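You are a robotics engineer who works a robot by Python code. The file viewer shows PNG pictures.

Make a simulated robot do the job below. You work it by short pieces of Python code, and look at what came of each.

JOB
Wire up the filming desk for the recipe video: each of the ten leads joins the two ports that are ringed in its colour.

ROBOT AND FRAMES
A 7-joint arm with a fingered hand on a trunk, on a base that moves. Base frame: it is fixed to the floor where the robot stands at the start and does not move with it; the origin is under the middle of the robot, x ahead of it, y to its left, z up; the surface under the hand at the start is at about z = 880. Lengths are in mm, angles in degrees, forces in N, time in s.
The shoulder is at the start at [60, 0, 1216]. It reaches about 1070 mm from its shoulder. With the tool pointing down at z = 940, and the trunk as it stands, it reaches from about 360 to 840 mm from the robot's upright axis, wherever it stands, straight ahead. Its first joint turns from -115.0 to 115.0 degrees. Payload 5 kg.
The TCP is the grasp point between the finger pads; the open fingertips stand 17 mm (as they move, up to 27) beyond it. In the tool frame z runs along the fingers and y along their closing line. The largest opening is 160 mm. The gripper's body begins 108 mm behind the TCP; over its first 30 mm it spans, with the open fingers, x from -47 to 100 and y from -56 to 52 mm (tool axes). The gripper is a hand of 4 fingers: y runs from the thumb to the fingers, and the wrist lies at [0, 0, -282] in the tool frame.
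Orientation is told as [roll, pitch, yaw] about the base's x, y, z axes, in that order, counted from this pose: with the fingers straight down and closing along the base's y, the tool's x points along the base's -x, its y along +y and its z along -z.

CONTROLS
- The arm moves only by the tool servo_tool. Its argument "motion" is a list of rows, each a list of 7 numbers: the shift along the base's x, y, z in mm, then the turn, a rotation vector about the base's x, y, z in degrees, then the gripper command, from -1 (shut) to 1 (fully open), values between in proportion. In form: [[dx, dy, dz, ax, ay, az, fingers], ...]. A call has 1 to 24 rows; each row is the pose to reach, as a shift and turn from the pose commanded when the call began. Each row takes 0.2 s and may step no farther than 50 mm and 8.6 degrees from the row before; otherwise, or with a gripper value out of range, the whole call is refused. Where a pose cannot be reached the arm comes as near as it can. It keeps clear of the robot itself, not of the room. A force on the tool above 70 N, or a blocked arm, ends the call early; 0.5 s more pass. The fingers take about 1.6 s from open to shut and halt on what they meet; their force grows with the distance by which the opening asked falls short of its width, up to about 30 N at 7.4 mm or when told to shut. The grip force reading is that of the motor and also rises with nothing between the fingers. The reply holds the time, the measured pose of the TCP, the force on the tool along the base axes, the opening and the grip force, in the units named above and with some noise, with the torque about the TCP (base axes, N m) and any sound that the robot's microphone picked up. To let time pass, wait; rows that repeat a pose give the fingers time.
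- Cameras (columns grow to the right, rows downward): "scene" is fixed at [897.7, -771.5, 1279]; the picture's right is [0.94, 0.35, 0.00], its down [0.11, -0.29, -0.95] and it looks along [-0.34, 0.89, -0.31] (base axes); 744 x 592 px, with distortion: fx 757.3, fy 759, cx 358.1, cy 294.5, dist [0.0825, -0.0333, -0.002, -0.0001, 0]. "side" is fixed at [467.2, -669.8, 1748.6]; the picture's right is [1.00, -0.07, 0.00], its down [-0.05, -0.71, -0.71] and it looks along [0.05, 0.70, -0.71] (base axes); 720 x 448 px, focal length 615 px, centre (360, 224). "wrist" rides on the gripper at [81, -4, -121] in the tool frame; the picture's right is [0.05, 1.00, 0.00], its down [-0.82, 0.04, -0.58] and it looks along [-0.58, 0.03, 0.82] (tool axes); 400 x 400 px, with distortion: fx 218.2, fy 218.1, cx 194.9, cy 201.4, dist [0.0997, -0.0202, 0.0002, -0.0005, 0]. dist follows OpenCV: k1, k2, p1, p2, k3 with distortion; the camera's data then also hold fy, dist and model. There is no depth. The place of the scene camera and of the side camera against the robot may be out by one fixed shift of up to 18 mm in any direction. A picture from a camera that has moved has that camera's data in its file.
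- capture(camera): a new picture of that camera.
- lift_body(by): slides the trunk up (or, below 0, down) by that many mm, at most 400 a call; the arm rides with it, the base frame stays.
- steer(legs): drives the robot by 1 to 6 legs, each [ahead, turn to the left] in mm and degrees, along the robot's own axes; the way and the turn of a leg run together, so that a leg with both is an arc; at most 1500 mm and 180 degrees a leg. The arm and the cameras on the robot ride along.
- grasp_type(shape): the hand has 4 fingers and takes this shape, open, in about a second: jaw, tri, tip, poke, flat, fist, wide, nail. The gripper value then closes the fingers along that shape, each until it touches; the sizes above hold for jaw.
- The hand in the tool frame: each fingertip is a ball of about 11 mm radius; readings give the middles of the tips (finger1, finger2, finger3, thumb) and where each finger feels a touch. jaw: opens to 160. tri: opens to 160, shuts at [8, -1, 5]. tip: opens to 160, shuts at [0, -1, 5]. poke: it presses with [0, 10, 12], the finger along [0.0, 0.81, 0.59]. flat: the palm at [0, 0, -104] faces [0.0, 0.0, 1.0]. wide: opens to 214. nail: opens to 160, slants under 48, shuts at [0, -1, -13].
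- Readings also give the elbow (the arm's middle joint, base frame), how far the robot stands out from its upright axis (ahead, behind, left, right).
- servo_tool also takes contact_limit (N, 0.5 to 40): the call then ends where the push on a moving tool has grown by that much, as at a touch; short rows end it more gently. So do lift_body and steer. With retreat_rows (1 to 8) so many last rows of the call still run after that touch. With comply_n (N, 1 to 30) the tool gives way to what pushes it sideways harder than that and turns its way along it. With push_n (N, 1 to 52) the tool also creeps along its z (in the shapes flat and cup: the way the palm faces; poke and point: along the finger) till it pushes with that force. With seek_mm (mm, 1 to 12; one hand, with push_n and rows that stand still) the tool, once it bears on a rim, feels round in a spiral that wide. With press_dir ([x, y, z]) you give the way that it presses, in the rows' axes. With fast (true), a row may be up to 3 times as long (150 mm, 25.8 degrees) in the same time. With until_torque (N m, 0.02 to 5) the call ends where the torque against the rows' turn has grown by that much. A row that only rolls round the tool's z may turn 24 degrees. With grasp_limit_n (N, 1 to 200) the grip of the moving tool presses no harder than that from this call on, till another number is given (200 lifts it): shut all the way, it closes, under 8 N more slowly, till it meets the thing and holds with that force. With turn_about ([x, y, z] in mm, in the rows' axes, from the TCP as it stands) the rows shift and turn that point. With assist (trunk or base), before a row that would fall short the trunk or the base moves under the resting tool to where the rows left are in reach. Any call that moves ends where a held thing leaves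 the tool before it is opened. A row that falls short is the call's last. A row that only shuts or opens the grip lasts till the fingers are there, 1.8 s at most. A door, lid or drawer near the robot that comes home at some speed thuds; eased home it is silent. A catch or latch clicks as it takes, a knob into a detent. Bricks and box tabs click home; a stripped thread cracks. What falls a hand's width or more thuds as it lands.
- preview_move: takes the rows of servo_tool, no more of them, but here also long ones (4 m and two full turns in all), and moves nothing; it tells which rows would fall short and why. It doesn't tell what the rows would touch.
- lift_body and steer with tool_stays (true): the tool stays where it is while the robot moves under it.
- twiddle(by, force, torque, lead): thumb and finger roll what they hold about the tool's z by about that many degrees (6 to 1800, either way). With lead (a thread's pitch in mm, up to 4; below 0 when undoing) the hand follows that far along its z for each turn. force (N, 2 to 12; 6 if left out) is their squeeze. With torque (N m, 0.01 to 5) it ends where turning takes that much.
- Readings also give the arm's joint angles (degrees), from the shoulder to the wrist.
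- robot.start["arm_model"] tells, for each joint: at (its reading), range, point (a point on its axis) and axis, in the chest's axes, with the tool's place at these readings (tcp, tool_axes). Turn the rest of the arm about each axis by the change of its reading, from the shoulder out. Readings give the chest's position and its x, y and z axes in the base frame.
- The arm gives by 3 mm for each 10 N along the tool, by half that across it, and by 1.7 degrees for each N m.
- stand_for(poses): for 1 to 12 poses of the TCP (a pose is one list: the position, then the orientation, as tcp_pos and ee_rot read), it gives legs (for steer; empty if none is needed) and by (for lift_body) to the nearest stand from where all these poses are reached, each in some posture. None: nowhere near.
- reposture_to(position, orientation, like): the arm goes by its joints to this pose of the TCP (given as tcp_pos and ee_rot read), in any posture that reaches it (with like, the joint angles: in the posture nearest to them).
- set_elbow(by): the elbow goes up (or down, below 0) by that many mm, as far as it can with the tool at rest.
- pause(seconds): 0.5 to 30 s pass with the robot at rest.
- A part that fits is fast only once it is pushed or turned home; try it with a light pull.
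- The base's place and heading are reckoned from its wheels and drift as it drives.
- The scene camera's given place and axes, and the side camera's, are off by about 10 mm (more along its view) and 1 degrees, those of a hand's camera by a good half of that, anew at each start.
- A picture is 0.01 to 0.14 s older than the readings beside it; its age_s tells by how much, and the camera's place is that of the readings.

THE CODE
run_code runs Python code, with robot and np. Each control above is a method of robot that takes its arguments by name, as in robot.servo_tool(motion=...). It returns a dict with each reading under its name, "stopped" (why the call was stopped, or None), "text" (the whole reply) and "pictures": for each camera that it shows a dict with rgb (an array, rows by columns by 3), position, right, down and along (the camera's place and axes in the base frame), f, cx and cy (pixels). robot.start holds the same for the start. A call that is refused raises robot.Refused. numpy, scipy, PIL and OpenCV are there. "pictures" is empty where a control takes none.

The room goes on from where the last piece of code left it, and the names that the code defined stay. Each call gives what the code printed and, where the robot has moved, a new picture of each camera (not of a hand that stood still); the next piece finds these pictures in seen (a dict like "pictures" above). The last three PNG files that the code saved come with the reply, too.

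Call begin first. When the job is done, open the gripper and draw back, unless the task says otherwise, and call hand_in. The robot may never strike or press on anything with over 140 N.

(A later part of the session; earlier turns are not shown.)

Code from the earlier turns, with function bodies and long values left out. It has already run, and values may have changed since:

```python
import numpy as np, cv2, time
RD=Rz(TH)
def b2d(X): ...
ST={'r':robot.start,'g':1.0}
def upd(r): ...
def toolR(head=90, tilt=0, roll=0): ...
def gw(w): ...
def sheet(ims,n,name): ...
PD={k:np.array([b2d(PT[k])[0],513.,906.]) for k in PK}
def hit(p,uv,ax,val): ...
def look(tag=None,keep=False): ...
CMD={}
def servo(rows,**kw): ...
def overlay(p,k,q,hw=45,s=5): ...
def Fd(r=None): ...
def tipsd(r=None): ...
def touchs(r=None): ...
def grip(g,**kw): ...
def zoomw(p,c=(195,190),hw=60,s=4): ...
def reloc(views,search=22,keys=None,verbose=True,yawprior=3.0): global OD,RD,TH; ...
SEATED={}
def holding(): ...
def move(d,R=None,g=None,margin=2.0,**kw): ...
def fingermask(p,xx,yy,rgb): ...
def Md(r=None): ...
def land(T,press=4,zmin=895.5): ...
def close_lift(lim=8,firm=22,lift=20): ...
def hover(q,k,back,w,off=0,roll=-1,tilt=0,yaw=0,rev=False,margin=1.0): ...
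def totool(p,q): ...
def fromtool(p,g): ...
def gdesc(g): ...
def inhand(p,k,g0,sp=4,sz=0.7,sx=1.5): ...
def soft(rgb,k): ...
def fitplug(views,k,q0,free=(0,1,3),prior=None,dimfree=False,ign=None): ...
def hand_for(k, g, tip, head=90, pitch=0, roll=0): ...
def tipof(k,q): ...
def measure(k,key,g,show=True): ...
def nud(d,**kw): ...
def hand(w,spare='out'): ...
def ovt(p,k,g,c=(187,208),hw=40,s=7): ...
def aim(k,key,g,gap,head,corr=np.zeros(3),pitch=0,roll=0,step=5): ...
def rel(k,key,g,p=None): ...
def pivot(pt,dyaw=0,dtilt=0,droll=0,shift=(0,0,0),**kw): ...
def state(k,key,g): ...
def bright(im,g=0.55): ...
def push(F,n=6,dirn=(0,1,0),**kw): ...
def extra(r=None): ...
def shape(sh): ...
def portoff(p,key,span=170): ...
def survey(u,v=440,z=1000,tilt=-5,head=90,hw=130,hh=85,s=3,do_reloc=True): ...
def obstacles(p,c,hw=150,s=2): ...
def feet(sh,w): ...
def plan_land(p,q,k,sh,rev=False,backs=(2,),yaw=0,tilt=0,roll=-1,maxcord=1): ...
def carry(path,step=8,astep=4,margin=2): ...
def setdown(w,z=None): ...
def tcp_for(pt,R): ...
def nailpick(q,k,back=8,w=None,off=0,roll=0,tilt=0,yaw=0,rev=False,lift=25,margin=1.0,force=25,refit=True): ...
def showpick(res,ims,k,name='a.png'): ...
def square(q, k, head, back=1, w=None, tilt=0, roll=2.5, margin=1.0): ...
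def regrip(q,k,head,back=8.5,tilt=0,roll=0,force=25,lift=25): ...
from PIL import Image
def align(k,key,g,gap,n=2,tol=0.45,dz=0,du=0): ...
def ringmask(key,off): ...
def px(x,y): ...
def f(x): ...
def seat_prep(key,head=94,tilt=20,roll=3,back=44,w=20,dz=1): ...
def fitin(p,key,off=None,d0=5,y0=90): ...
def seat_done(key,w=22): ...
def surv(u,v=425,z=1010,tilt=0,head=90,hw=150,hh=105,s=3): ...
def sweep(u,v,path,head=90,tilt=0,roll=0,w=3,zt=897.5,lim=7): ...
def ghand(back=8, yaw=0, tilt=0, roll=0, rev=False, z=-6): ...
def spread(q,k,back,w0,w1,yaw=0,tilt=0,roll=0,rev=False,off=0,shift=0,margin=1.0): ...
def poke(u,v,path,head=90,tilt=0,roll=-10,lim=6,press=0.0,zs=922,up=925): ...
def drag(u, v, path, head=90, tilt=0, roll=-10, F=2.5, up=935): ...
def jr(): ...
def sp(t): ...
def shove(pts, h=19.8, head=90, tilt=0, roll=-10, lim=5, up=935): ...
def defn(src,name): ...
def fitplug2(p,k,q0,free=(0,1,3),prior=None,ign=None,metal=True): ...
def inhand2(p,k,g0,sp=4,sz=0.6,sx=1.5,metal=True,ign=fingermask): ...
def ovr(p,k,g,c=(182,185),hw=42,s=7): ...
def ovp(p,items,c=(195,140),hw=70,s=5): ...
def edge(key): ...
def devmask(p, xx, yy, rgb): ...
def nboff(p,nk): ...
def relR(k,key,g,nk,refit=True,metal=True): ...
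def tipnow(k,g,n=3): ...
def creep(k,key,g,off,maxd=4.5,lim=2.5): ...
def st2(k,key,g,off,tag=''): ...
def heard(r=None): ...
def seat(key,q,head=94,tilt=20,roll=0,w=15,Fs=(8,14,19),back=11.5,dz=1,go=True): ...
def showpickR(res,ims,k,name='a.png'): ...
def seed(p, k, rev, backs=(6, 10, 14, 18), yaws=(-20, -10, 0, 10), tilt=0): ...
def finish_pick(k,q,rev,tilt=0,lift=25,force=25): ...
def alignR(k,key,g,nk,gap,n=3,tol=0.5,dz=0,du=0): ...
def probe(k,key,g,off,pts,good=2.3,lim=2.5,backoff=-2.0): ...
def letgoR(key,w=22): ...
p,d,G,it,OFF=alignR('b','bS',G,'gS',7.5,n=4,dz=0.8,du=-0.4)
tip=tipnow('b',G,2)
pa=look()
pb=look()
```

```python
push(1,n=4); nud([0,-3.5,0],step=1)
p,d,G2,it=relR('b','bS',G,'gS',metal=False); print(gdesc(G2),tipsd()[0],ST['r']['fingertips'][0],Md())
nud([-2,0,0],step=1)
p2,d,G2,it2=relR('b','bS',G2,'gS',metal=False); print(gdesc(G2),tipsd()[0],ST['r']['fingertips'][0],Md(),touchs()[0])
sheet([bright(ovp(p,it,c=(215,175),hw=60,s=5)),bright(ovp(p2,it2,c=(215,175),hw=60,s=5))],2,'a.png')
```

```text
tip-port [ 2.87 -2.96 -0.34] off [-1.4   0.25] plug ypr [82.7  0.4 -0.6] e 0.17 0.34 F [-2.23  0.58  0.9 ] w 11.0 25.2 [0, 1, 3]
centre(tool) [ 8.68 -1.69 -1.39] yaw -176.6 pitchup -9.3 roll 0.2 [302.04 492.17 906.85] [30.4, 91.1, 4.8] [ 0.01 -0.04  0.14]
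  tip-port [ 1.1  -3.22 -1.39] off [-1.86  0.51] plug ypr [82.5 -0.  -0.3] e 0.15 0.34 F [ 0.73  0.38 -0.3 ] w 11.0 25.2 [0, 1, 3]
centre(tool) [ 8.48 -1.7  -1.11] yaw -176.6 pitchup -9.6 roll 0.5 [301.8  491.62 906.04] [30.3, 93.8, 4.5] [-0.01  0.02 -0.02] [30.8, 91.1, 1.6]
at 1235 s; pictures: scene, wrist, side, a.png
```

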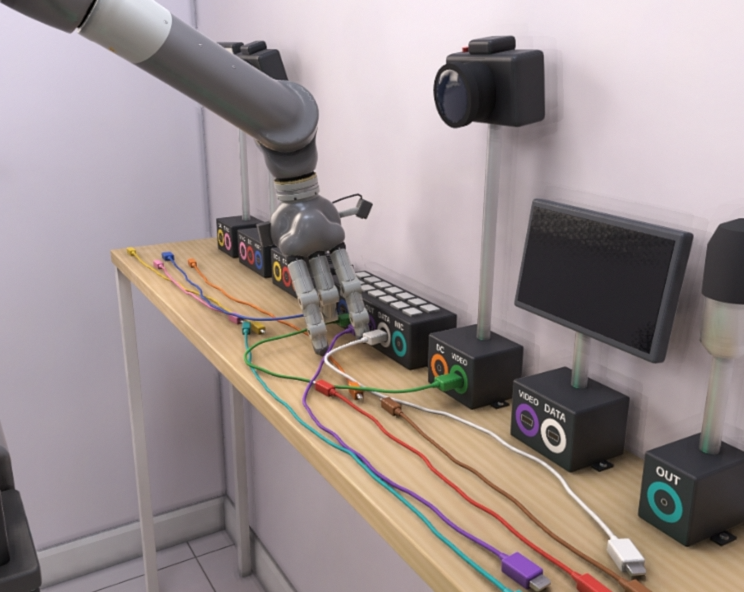

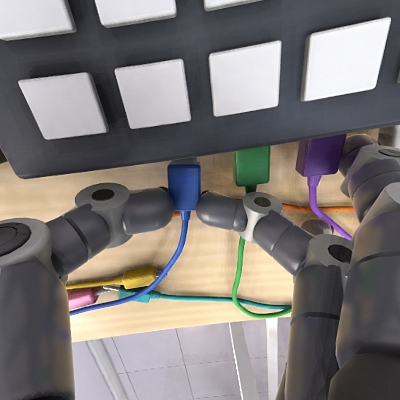

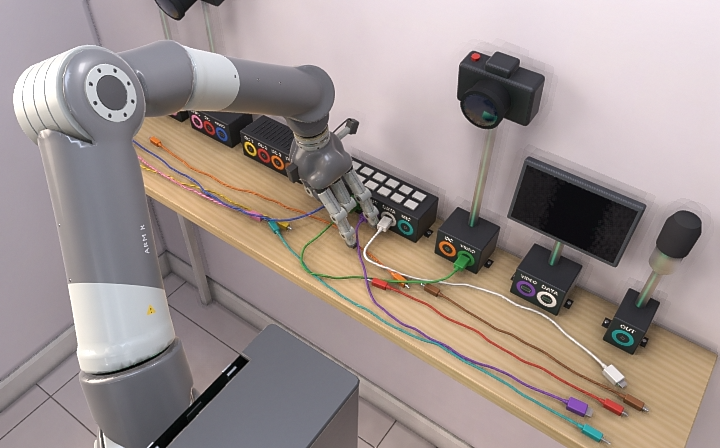

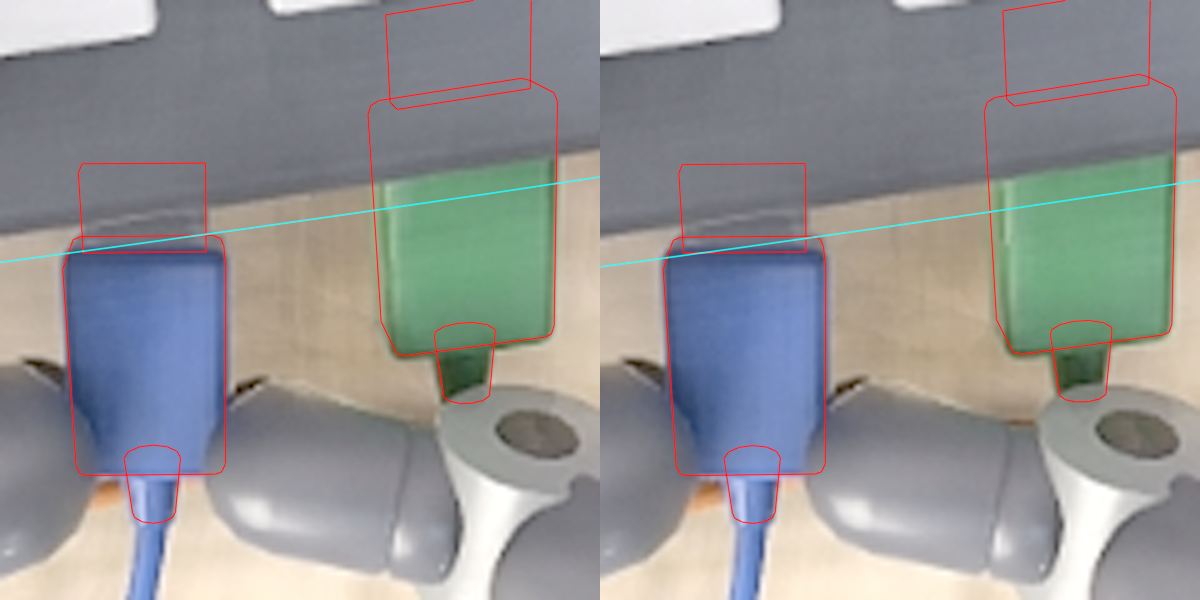

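```python
OFF=np.array([-1.6,0.3,0]); tG=tipnow('b',G,2)-PD['bS']-OFF; t2=tipnow('b',G2,2)-PD['bS']-OFF; print(tG,t2)
nud([-t2[0]-0.3,0,0.9-tG[2]],step=1); tG=tipnow('b',G,2)-PD['bS']-OFF; t2=tipnow('b',G2,2)-PD['bS']-OFF; print(tG,t2,Fd())
t=creep('b','bS',G2,OFF,lim=5)
push(9,n=6); st2('b','bS',G2,OFF,'9N'); pb=look(); print(tipnow('b',G,2)-PD['bS']-OFF)
sheet([bright(ovp(pb,[('b',fromtool(pb,G2))],c=(205,185),hw=55,s=5))],1,'a.png')
```

```text
[-0.22 -2.14  0.3 ] [ 0.84 -3.01 -1.39]
[-1.65 -3.59  0.91] [-0.59 -4.47 -0.78] [ 0.39 -0.59  0.4 ]
  creep -> [ 0.21  1.5  -0.65] stopped F [-0.12 -0.77  0.7 ] M [ 0.01  0.02 -0.06] [0, 1, 3] 24.9
  9N tip [-0.65  2.05 -0.39] F [ 2.2  -9.36  2.  ] M [ 0.05  0.03 -0.23] [0, 1, 3] w 11.0 25.1 []
[-1.7   2.94  1.29]
at 1240 s; pictures: scene, wrist, side, a.png
```

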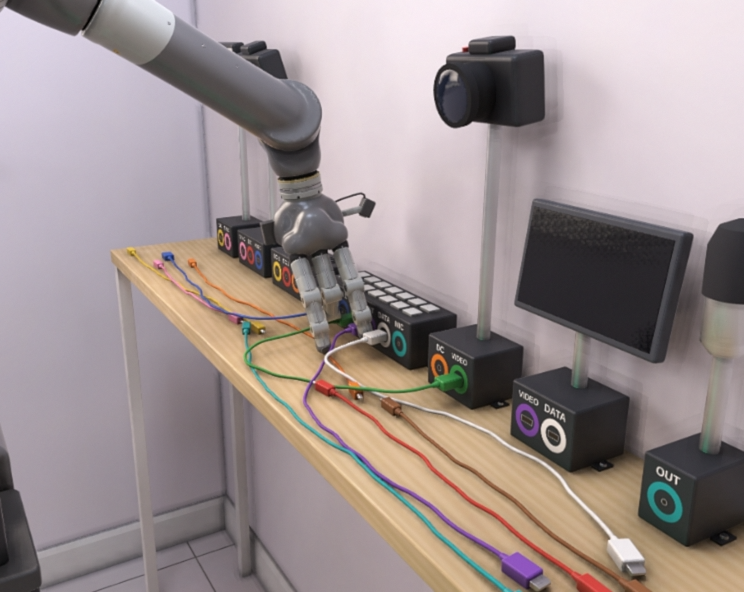

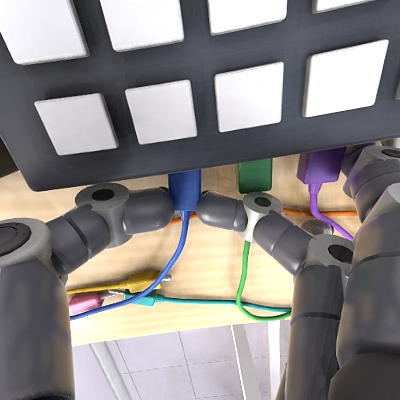

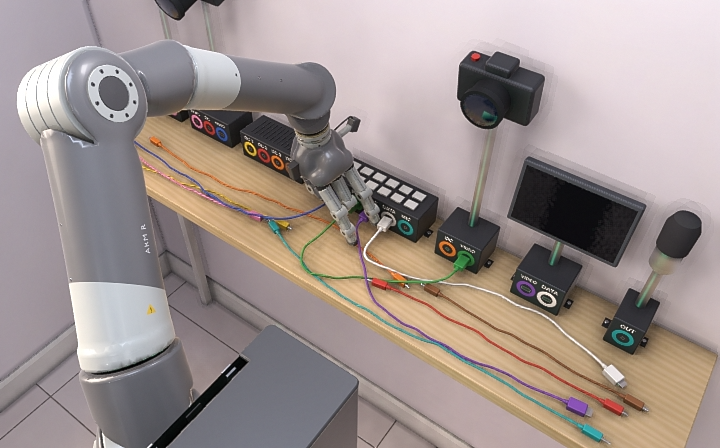

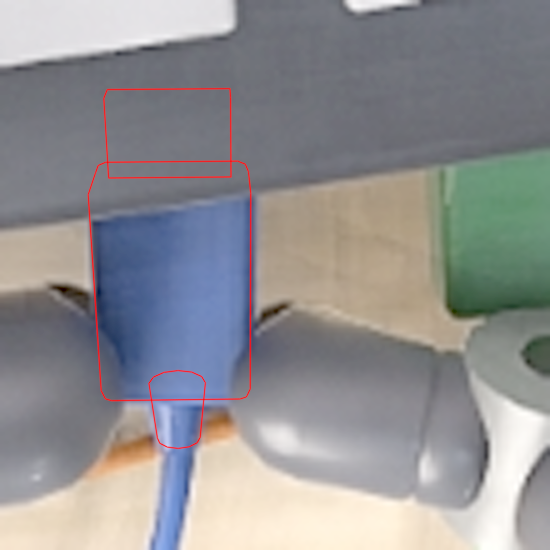

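```python
push(4,n=3); tip=tipnow('b',G2,2)
pivot(tip,dyaw=2.5,shift=(1.0,0,0),step=1,astep=1); st2('b','bS',G2,OFF,'pivot'); print(touchs(),tipsd()[0])
push(14,n=8); t=st2('b','bS',G2,OFF,'14N'); print(touchs(),tipsd()[0]); pb=look()
sheet([bright(ovp(pb,[('b',fromtool(pb,G2))],c=(205,185),hw=55,s=5))],1,'a.png')
```

```text
pivot tip [-0.53  1.35 -0.66] F [-1.62 -4.07  1.5 ] M [ 0.07 -0.08 -0.35] [0, 1, 3] w 11.0 25.6 []
[[34.2, 94.3, 4.4], [0.0, 10.8, -9.5], None, [1.1, -10.8, -9.3]] [301.47 499.21 905.96]
  14N tip [-0.32  2.81  0.23] F [ -0.5  -14.78   3.4 ] M [ 0.1  -0.05 -0.41] [0, 1, 3] w 11.1 25.1 []
[[32.9, 94.0, 2.7], [-0.1, 10.6, -8.9], None, [0.5, -10.1, -9.6]] [301.95 500.78 908.78]
at 1243 s; pictures: scene, wrist, side, a.png
```

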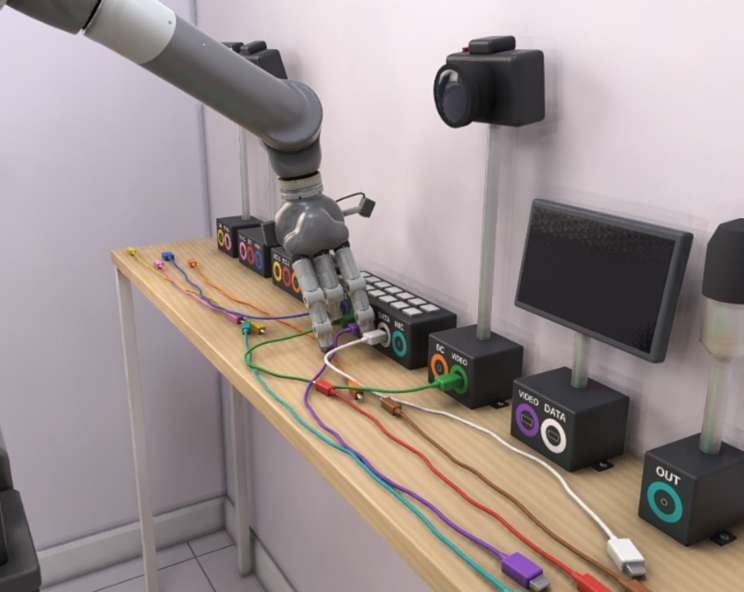

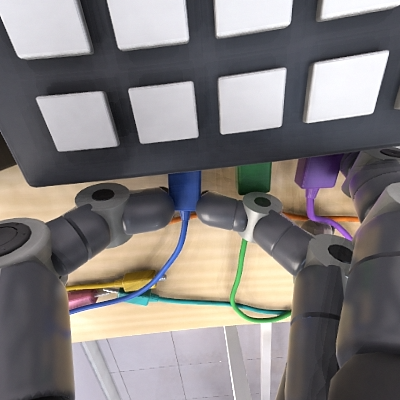

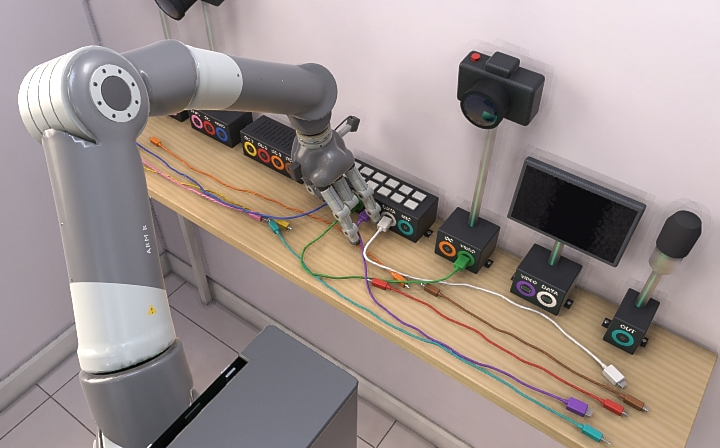

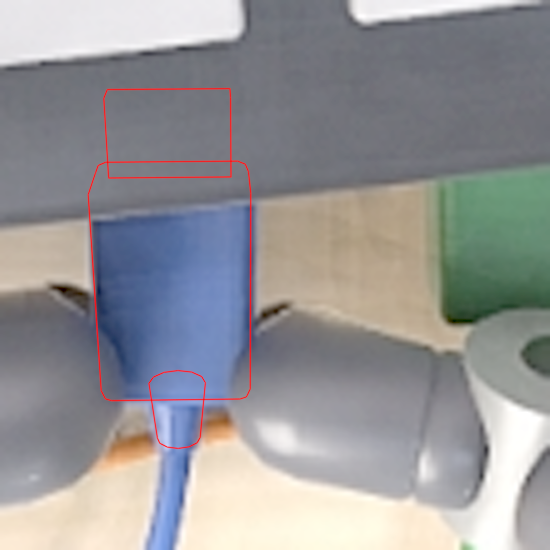

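```python
push(6,n=3); tip=tipnow('b',G2,2)
pivot(tip,dyaw=-2.0,shift=(0,0,0.6),step=1,astep=1); st2('b','bS',G2,OFF,'pivot'); print(touchs(),tipsd()[0])
push(20,n=8); t=st2('b','bS',G2,OFF,'20N'); print(touchs(),tipsd()[0]); pb=look()
sheet([bright(ovp(pb,[('b',fromtool(pb,G2))],c=(205,185),hw=55,s=5))],1,'a.png')
```

```text
pivot tip [0.18 3.16 0.11] F [ 0.51 -5.    1.3 ] M [0.07 0.03 0.06] [0, 1, 3] w 11.0 25.3 []
[[31.8, 90.5, 0.9], [-0.7, 9.2, -8.9], None, [0.7, -9.7, -10.5]] [301.89 498.03 908.29]
  20N tip [-0.1   5.45  0.55] F [ -0.23 -19.05   3.2 ] M [ 0.14  0.03 -0.4 ] [0, 1, 3] w 10.7 25.1 []
[[32.8, 94.5, 3.5], [0.3, 10.1, -8.8], None, [0.6, -9.7, -10.5]] [301.65 499.31 910.38]
at 1247 s; pictures: scene, wrist, side, a.png
```

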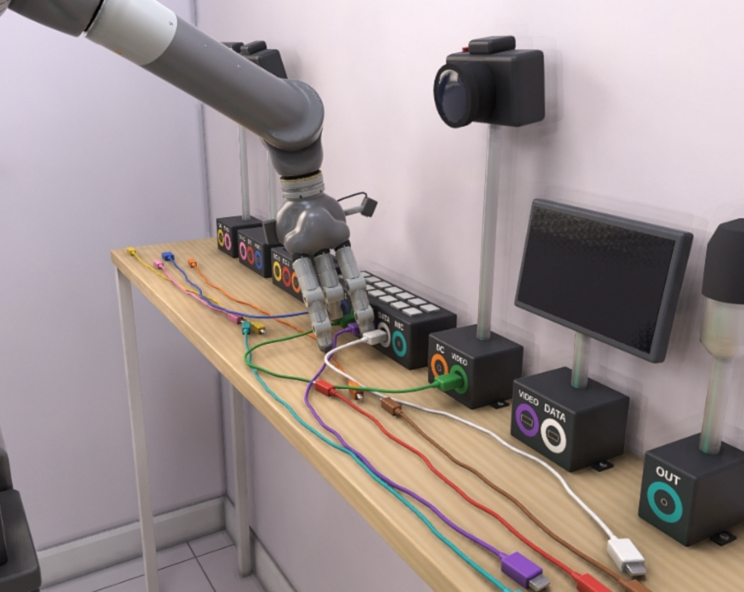

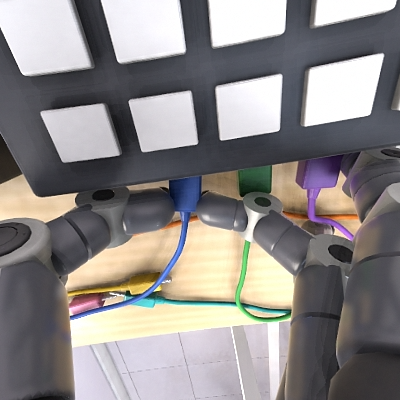

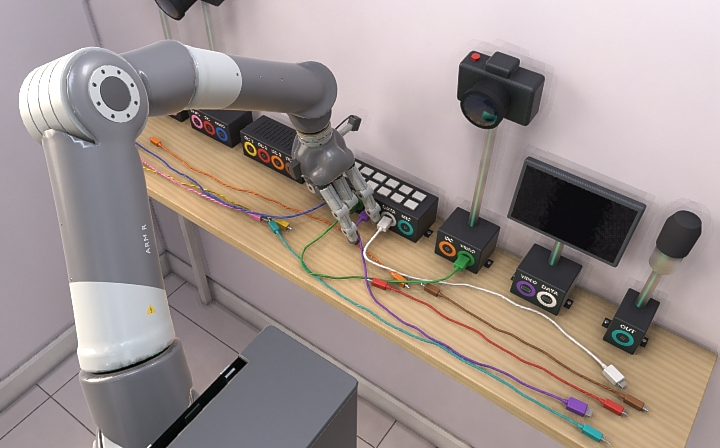

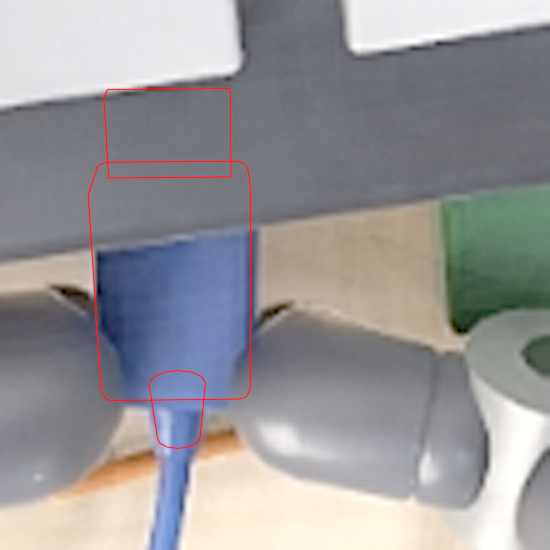

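```python
push(4,n=4); pc=fromtool(look(),G2)[:3]+[0,-8,0]
pivot(pc,dyaw=-4.0,droll=-5.5,step=1,astep=1); st2('b','bS',G2,OFF,'pivot'); print(touchs(),tipsd()[0])
p,qb=letgoR('bS'); Image.fromarray(bright(overlay(p,'b',qb,60,5))).save('a.png')
```

```text
pivot tip [ 0.01  4.9  -0.23] F [-0.64 -5.2   2.  ] M [0.1  0.18 0.14] [0, 1, 3] w 10.4 25.3 []
[[33.4, 95.0, 8.3], [-0.4, 9.5, -9.7], None, [5.0, -10.1, -4.1]] [300.42 493.95 915.99]
[-0.48  0.25  0.1 ]
None [ 0.4  -0.31  0.2 ]
[-0.23  0.72 -0.3 ]
[204.12 496.72 909.37  74.24   1.56  -0.9 ] 6.606646275961225 0.20828874192407915
at 1262 s; pictures: scene, wrist, side, a.png
```

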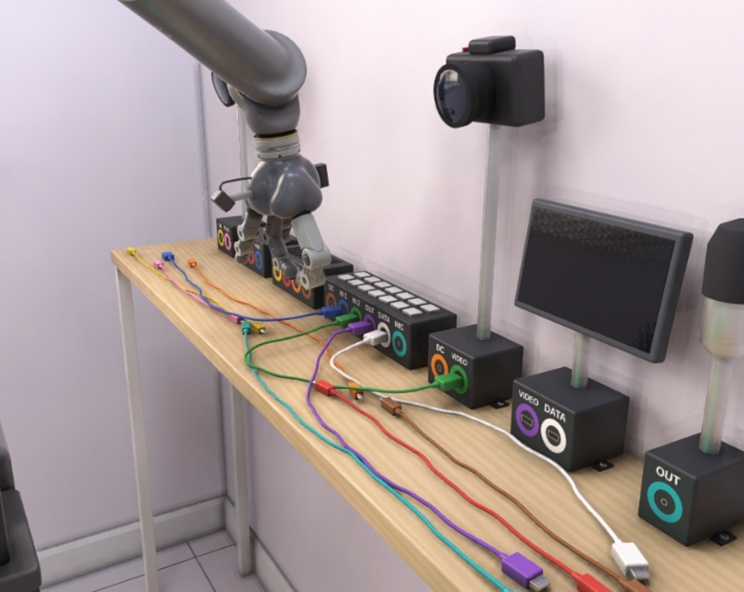

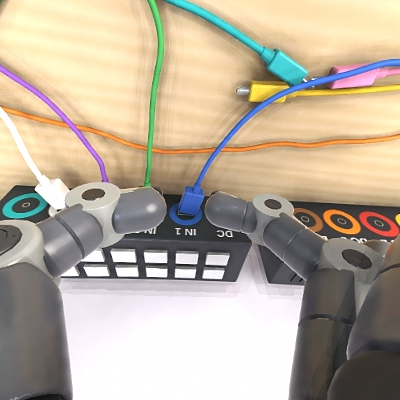

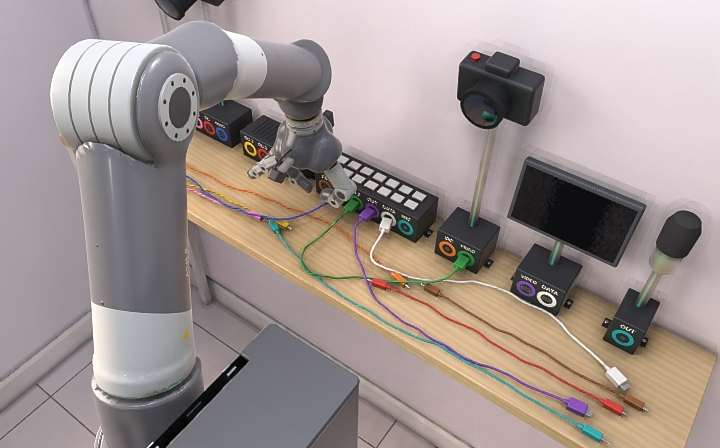

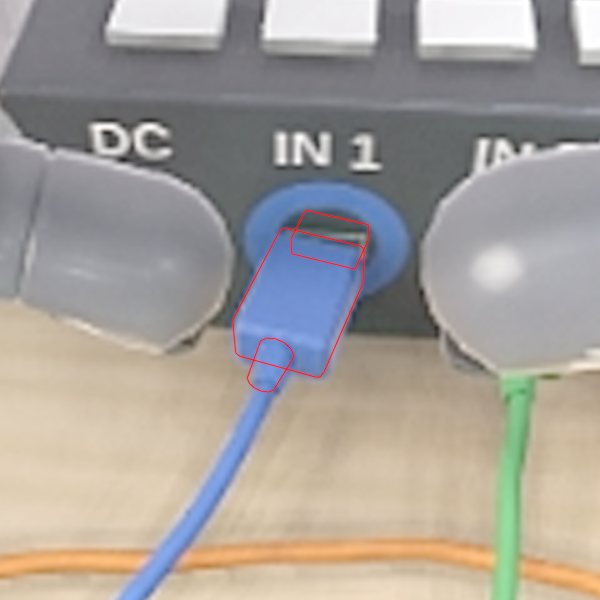

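```python
ok,ims=seat('bS',qb,head=93,back=12.5)
sheet([bright(zoomw(a,(183,205),45,4)) for a in ims],3,'b.png')
if ok:
    p,q=seat_done('bS',w=15)
    move([270,440,975],toolR(90,-8)); grip(gw(150)); p=look()
    out=[]
    for key in ('bS','gS','vS','wS'):
        q,dep,e=fitin(p,key,d0=9); print(key,q.round(1),'depth %.1f'%dep,round(e,2)); out.append((key[0],q))
    Image.fromarray(bright(zoomw(p,(200,170),110,5),0.8)).save('a.png')
```

```text
clear start [(10.0, 'thumb', 'pluggS'), (16.3, 'f3', 'power')] end [(6.0, 'thumb', 'pluggS'), (6.4, 'f3', 'power'), (25.7, 'tnail', 'switch')]
plug [203.7 496.3 909.7  76.    0.4  -1.2] depth 5.4 0.17 off [-0.17 -0.    0.  ]
shut 5.1 [-0.34 -2.95 -0.1 ] [None, [-2.8, 0.1, 8.4], None, [-8.2, -14.1, 7.4]]
axis [207.23 469.26 915.2 ] [-1.21 -2.12  0.6 ]
8 [207.41 471.95 913.3 ] [ 0.26 -8.66  0.2 ] [] [1, 3]
14 [206.82 472.62 914.3 ] [ -1.79 -13.91   0.6 ] ['heard: snap'] [1, 3]
seated fit [208.41 498.4  909.85  91.92  -0.18  -1.27] depth 8.4 of 9 0.13
bS [207.6 499.4 909.1  91.8   2.8   0.4] depth 9.2 0.2
gS [245.3 499.1 909.6  90.1   1.    0.7] depth 9.0 0.14
vS [282.7 498.7 910.   86.6  -0.6  -1.9] depth 8.6 0.16
wS [324.8 489.6 919.3  97.6 -21.9  -0.9] depth -2.4 0.27
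at 1286 s; pictures: scene, wrist, side, b.png, a.png
```

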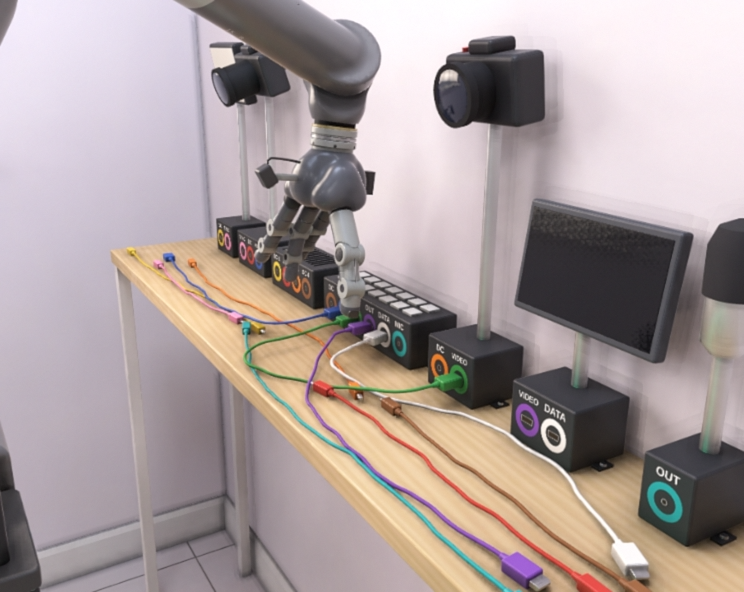

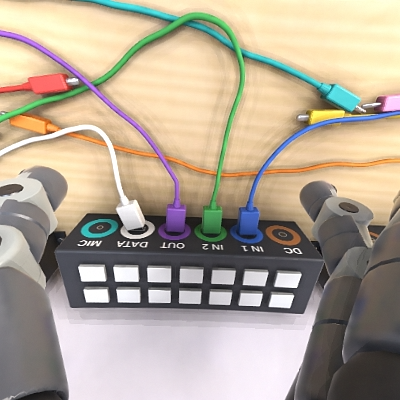

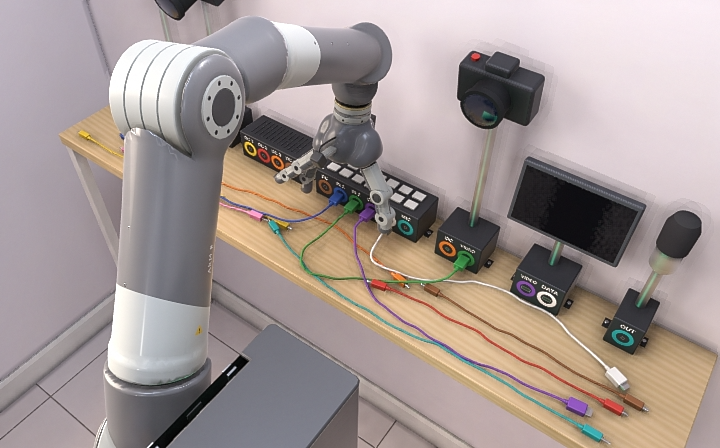

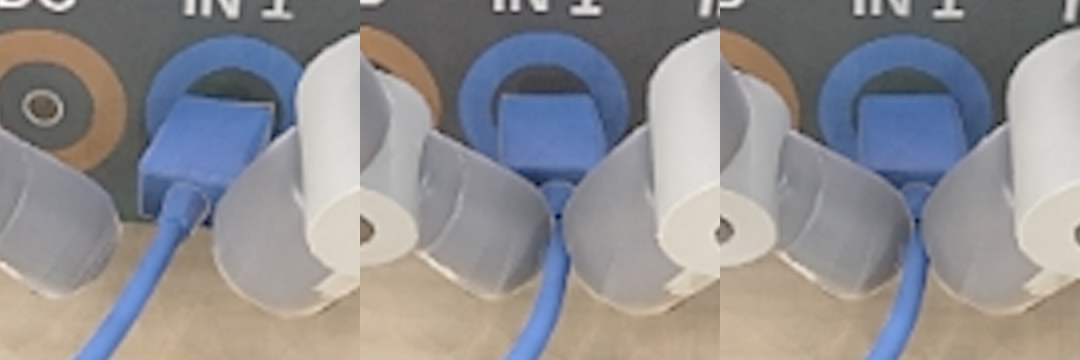

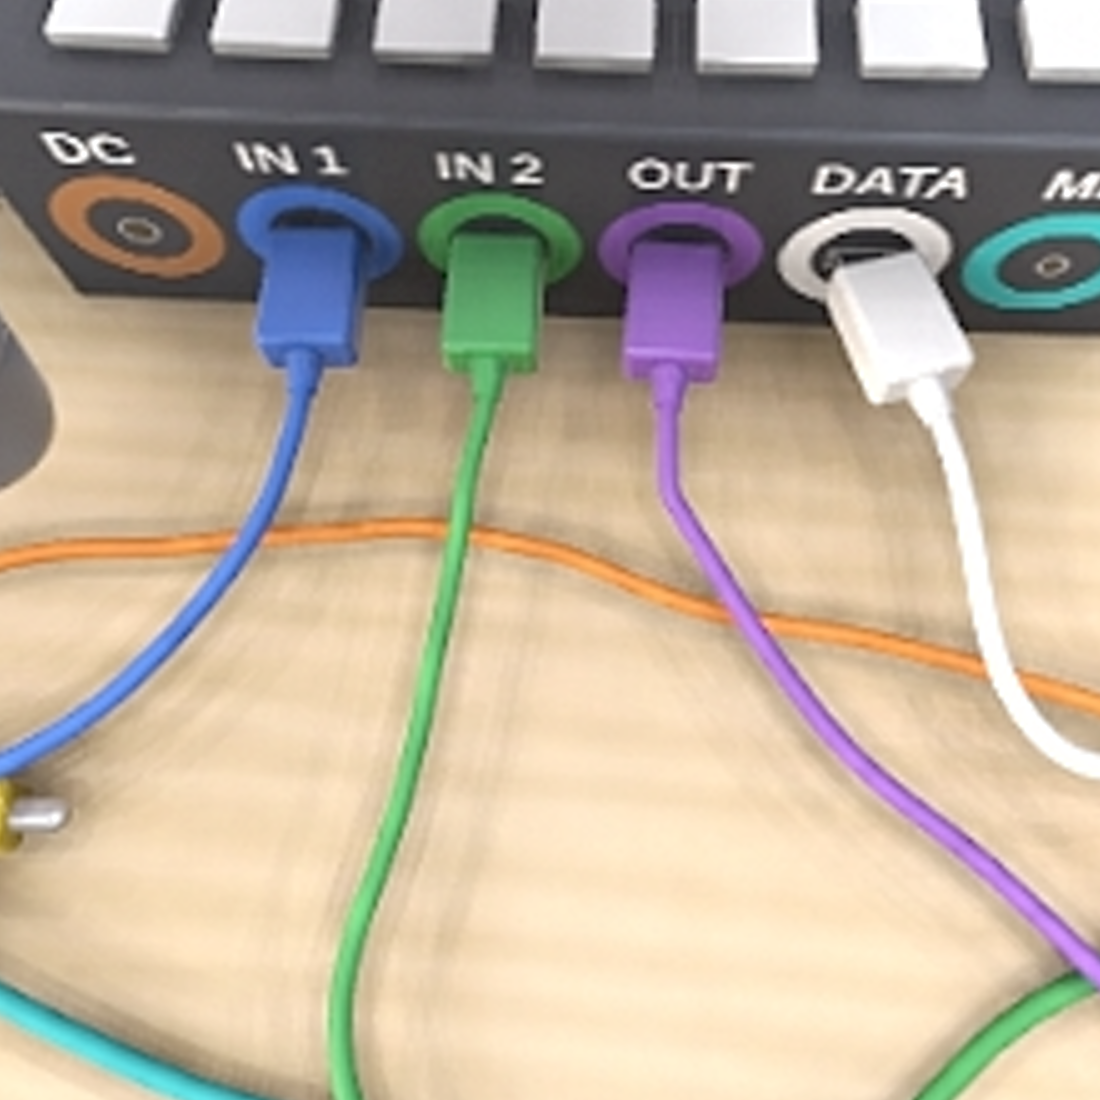

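```python
def zp(x,y,c=(200,170),hw=110,s=5): return np.array([c[0]+hw-x/s,c[1]+hw-y/s])
sr=hit(p,zp(933,415),2,909.8); fr=hit(p,zp(868,262),2,915.2); rr=hit(p,zp(925,372),2,915.2); print(sr,fr,rr)
yw=np.degrees(np.arctan2(*(fr-rr)[[1,0]])); qw=np.r_[(fr+rr)[:2]/2,909.8,yw,0,0]; print(qw,tipof('w',qw))
q2,dep,e=fitin(p,'wS',d0=5,y0=yw); print(q2,dep,e)
del SEATED['wS']
move([322,440,975],toolR(90,0))
ok,ims=seat('wS',qw,head=98,roll=6,back=13,go=False)
sheet([bright(zoomw(a,(183,205),45,6)) for a in ims],1,'b.png')
```

```text
[332.79 476.86 909.8 ] [321.37 508.41 915.2 ] [330.41 483.3  915.2 ]
[325.89 495.86 909.8  109.8    0.     0.  ] [318.17 517.31 909.8 ]
[324.78 489.57 919.37  97.61 -22.08  -0.96] -2.4362969939863888 0.2727641748480914
clear start [(15.6, 'finger', 'plugvS'), (26.7, 'f3', 'plugbS')] end [(7.8, 'f3', 'plugbS'), (8.7, 'finger', 'plugvS'), (12.1, 'f3', 'pluggS')]
plug [328.3 492.2 913.2 106.3  -9.2  -2.4] depth 1.5 0.21 off [ 0.28 -0.67  0.  ]
at 1294 s; pictures: scene, wrist, side, b.png
```

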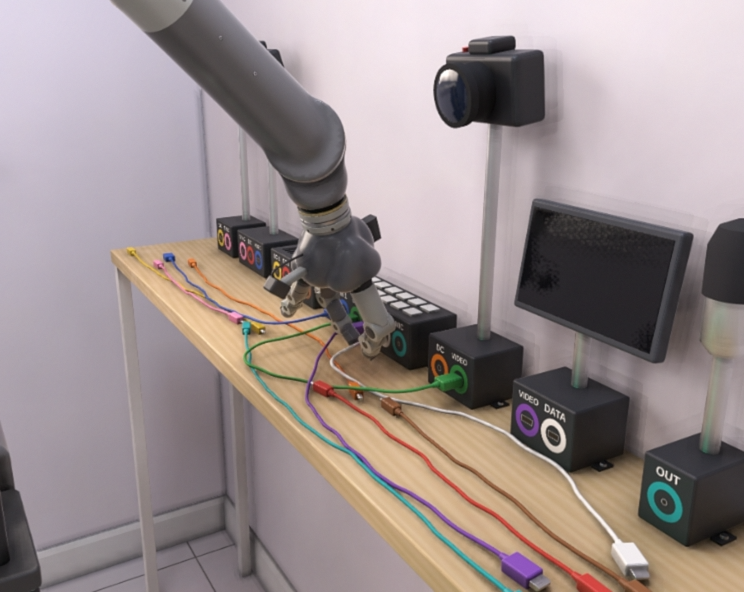

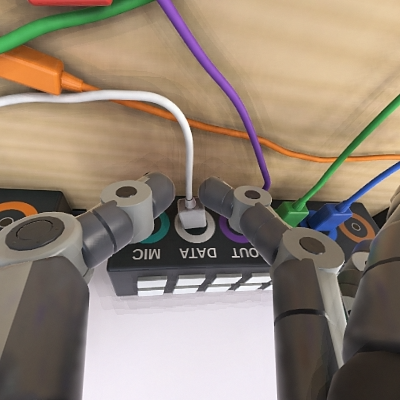

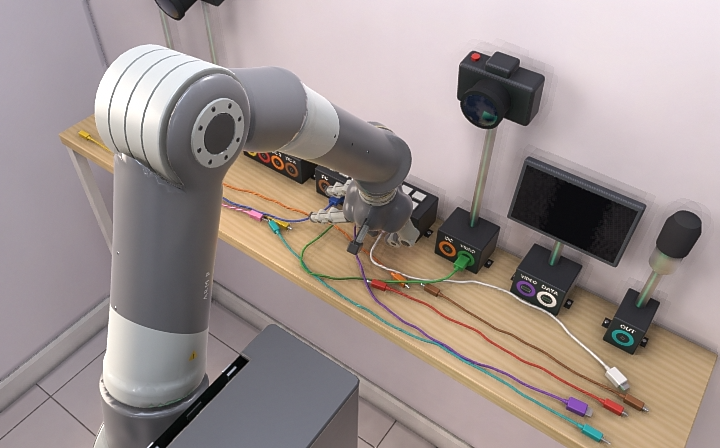

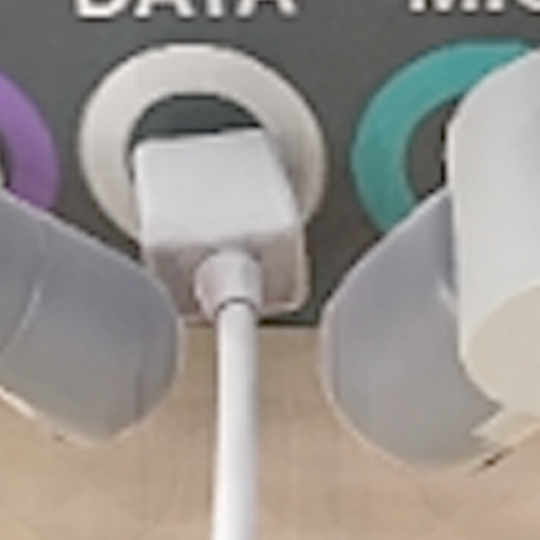

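```python
def seat2(key,off=np.zeros(3),Fs=(8,14,19),dz=1):
    ims=[]; R=CMD['R']
    grip(-1,grasp_limit_n=10); print('shut',ST['r']['grip_width'],Fd(),touchs())
    push(3,n=5); x=b2d(ST['r']['tcp_pos']); Ta=tcp_for(PD[key]+off+[0,-40,dz],R); du=Ta[0]-x[0]; n=int(max(2,np.ceil(abs(du)/1.2)))
    servo([list(RD@np.array([du*min(1,(i+1)/n),0,0]))+[0,0,0,ST['g']] for i in range(n+1)],push_n=3,press_dir=[float(v) for v in RD@np.array([0,1.,0])])
    ims.append(look()); print('axis',b2d(ST['r']['tcp_pos']),Fd(),extra()); ok=heard()
    for F in Fs:
        if ok: break
        r=push(F,n=7); print(F,b2d(r['tcp_pos']),Fd(),extra(r),[i for i,t in enumerate(touchs() or []) if t is not None]); ok=heard(r)
    ims.append(look()); return ok,ims
ok,ims=seat2('wS')
sheet([bright(zoomw(a,(183,205),45,5)) for a in ims],2,'b.png')
```

```text
shut 0.0 [-0.   -1.06  0.5 ] None
axis [323.95 466.04 915.3 ] [ 0.77 -2.25  1.2 ] []
8 [323.54 466.35 915.7 ] [ 0.45 -6.91  0.4 ] [] [1, 3]
14 [321.41 470.46 915.6 ] [  1.18 -12.91   0.4 ] [] [1, 3]
19 [322.6  471.23 914.6 ] [  2.24 -19.29   1.2 ] [] [1, 3]
at 1305 s; pictures: scene, wrist, side, b.png
```

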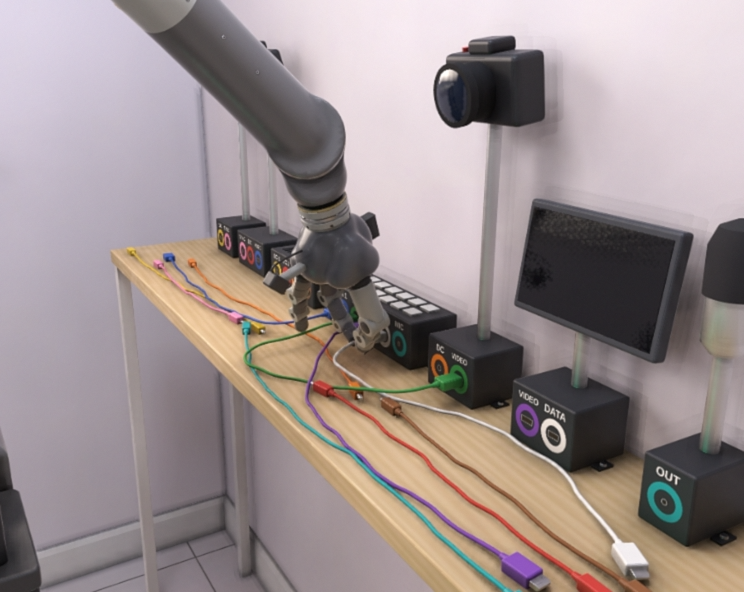

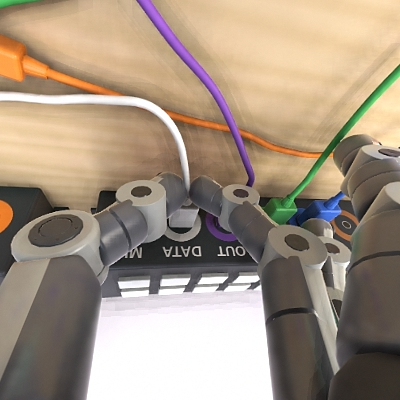

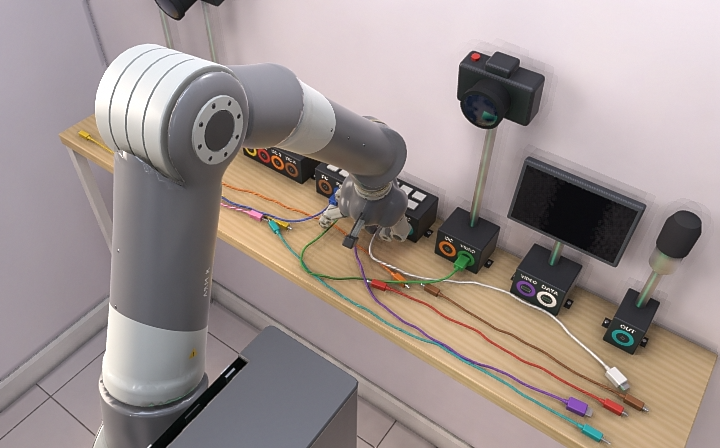

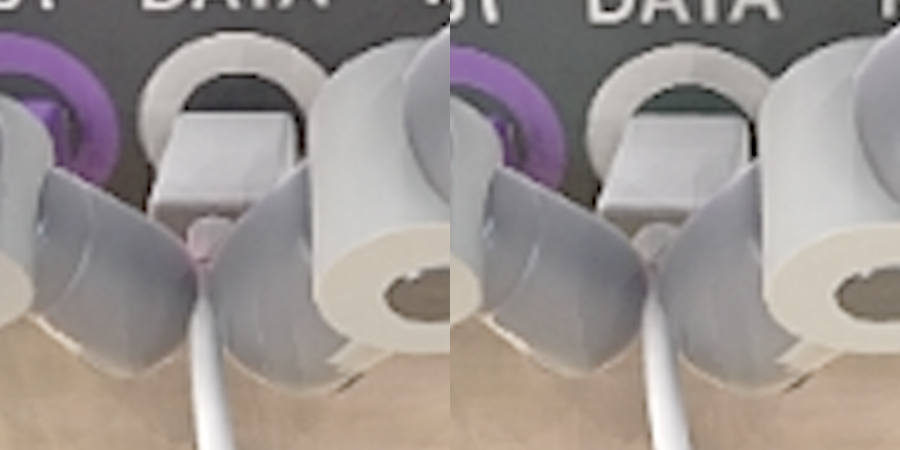

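```python
push(1,n=4); grip(gw(15),grasp_limit_n=200); nud([0,-6,28],step=8)
move([290,440,985],toolR(90,-12)); grip(gw(150)); p=look(); reloc(p)
its=[]
for key in ('bS','gS','vS','wS'):
    q,dep,e=fitin(p,key,d0=9); print(key,q.round(1),'depth %.1f'%dep,round(e,2))
def seatview(p,keys,s=7,hw=28):
    ims=[]
    for key in keys:
        q=np.r_[PD[key]-[0,13.8,0],90,0,0]; ims.append(bright(overlay(p,key[0],q,hw,s),0.8))
    return ims
sheet(seatview(p,('bS','gS','vS','wS'),s=6,hw=26),4,'a.png')
```

```text
reloc [-0.35  0.7   0.04] ['nS', 'bS', 'vS', 'wS', 'tS'] rms 0.37 base [455.51 -76.18 180.28]
bS [207.9 499.3 909.5  91.7   1.5   0.4] depth 9.0 0.23
gS [245.3 499.  909.7  88.    0.2   1.6] depth 8.7 0.16
vS [283.2 498.8 909.9  86.2  -0.3  -1.6] depth 8.5 0.17
wS [322.2 498.8 909.9  89.4  -0.5   3. ] depth 8.6 0.24
at 1311 s; pictures: scene, wrist, side, a.png
```

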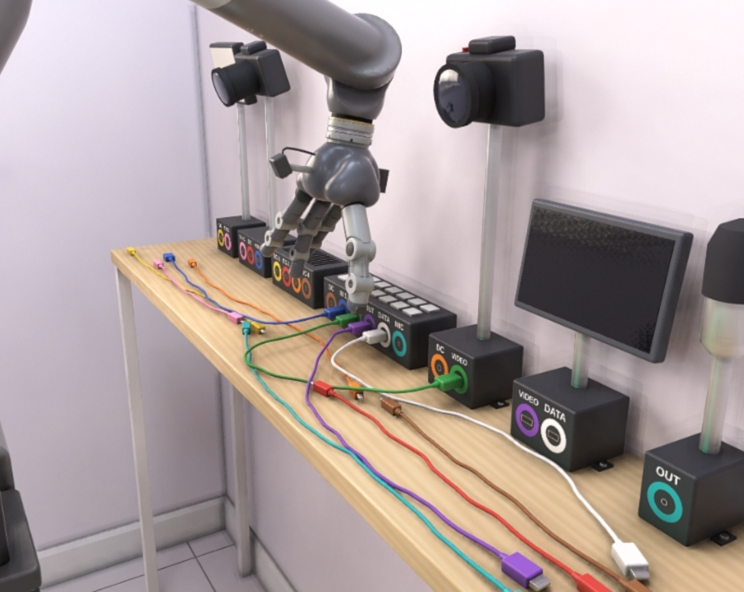

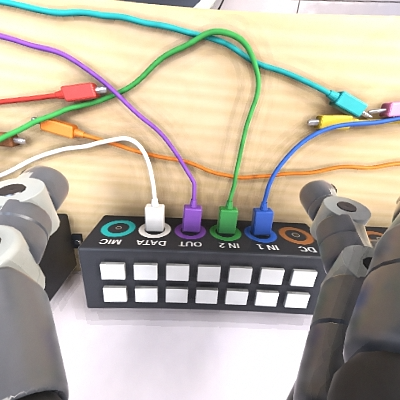

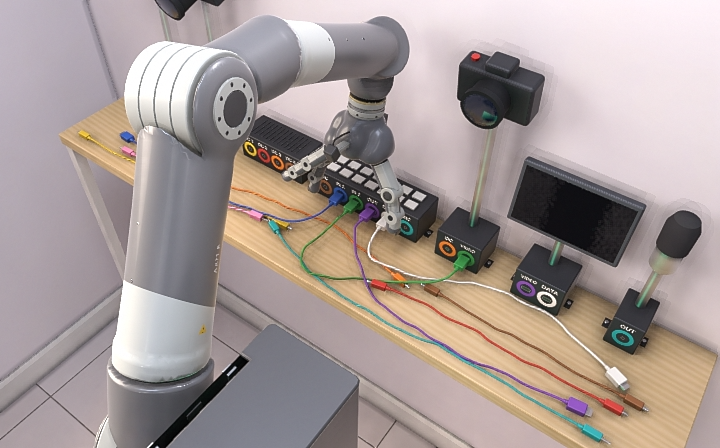

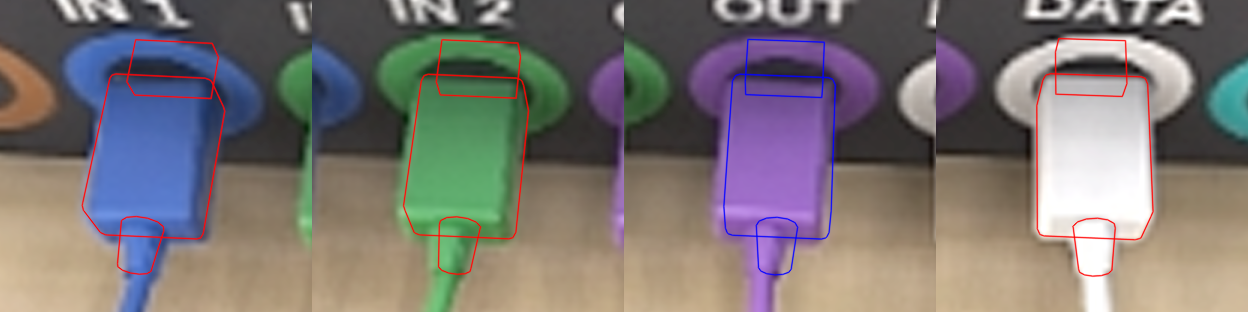

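```python
move([322,440,975],toolR(90,0))
ok,ims=seat('wS',np.r_[PD['wS']-[0,13.8,0],90,0,0],head=98,roll=6,back=12,go=False)
grip(-1,grasp_limit_n=20); upd(robot.pause(seconds=0.8)); print(ST['r']['grip_width'],ST['r']['finger_force'],Fd(),b2d(ST['r']['tcp_pos']))
ims=[look()]
for i in range(6):
    nud([0,-1.0,0],step=1); r=upd(robot.pause(seconds=0.5)); print(b2d(r['tcp_pos']),Fd(),extra())
ims.append(look())
sheet([bright(zoomw(a,(183,205),45,5)) for a in ims],2,'b.png')
```

```text
clear start [(7.6, 'finger', 'plugvS'), (24.7, 'tnail', 'switch')] end [(7.8, 'f3', 'plugbS'), (8.7, 'finger', 'plugvS'), (12.1, 'f3', 'pluggS')]
plug [322.7 494.4 912.3  91.5  -8.3  -0.5] depth 5.1 0.19 off [ 0.09 -1.11  0.  ]
4.0 19.9 [ 0.41 -3.36  0.1 ] [321.54 473.14 914.3 ]
[321.24 473.02 914.6 ] [ 1.26 -3.28  1.2 ] []
[321.18 472.03 914.6 ] [ 0.95  0.43 -0.5 ] []
[321.18 472.03 914.5 ] [ 0.23  1.26 -0.5 ] []
[321.33 471.1  916.  ] [-0.51  6.06 -0.6 ] []
[322.17 471.04 915.8 ] [-0.26  6.54  0.1 ] []
[322.87 469.79 915.  ] [ 0.04  7.86 -0.4 ] []
at 1327 s; pictures: scene, wrist, side, b.png
```

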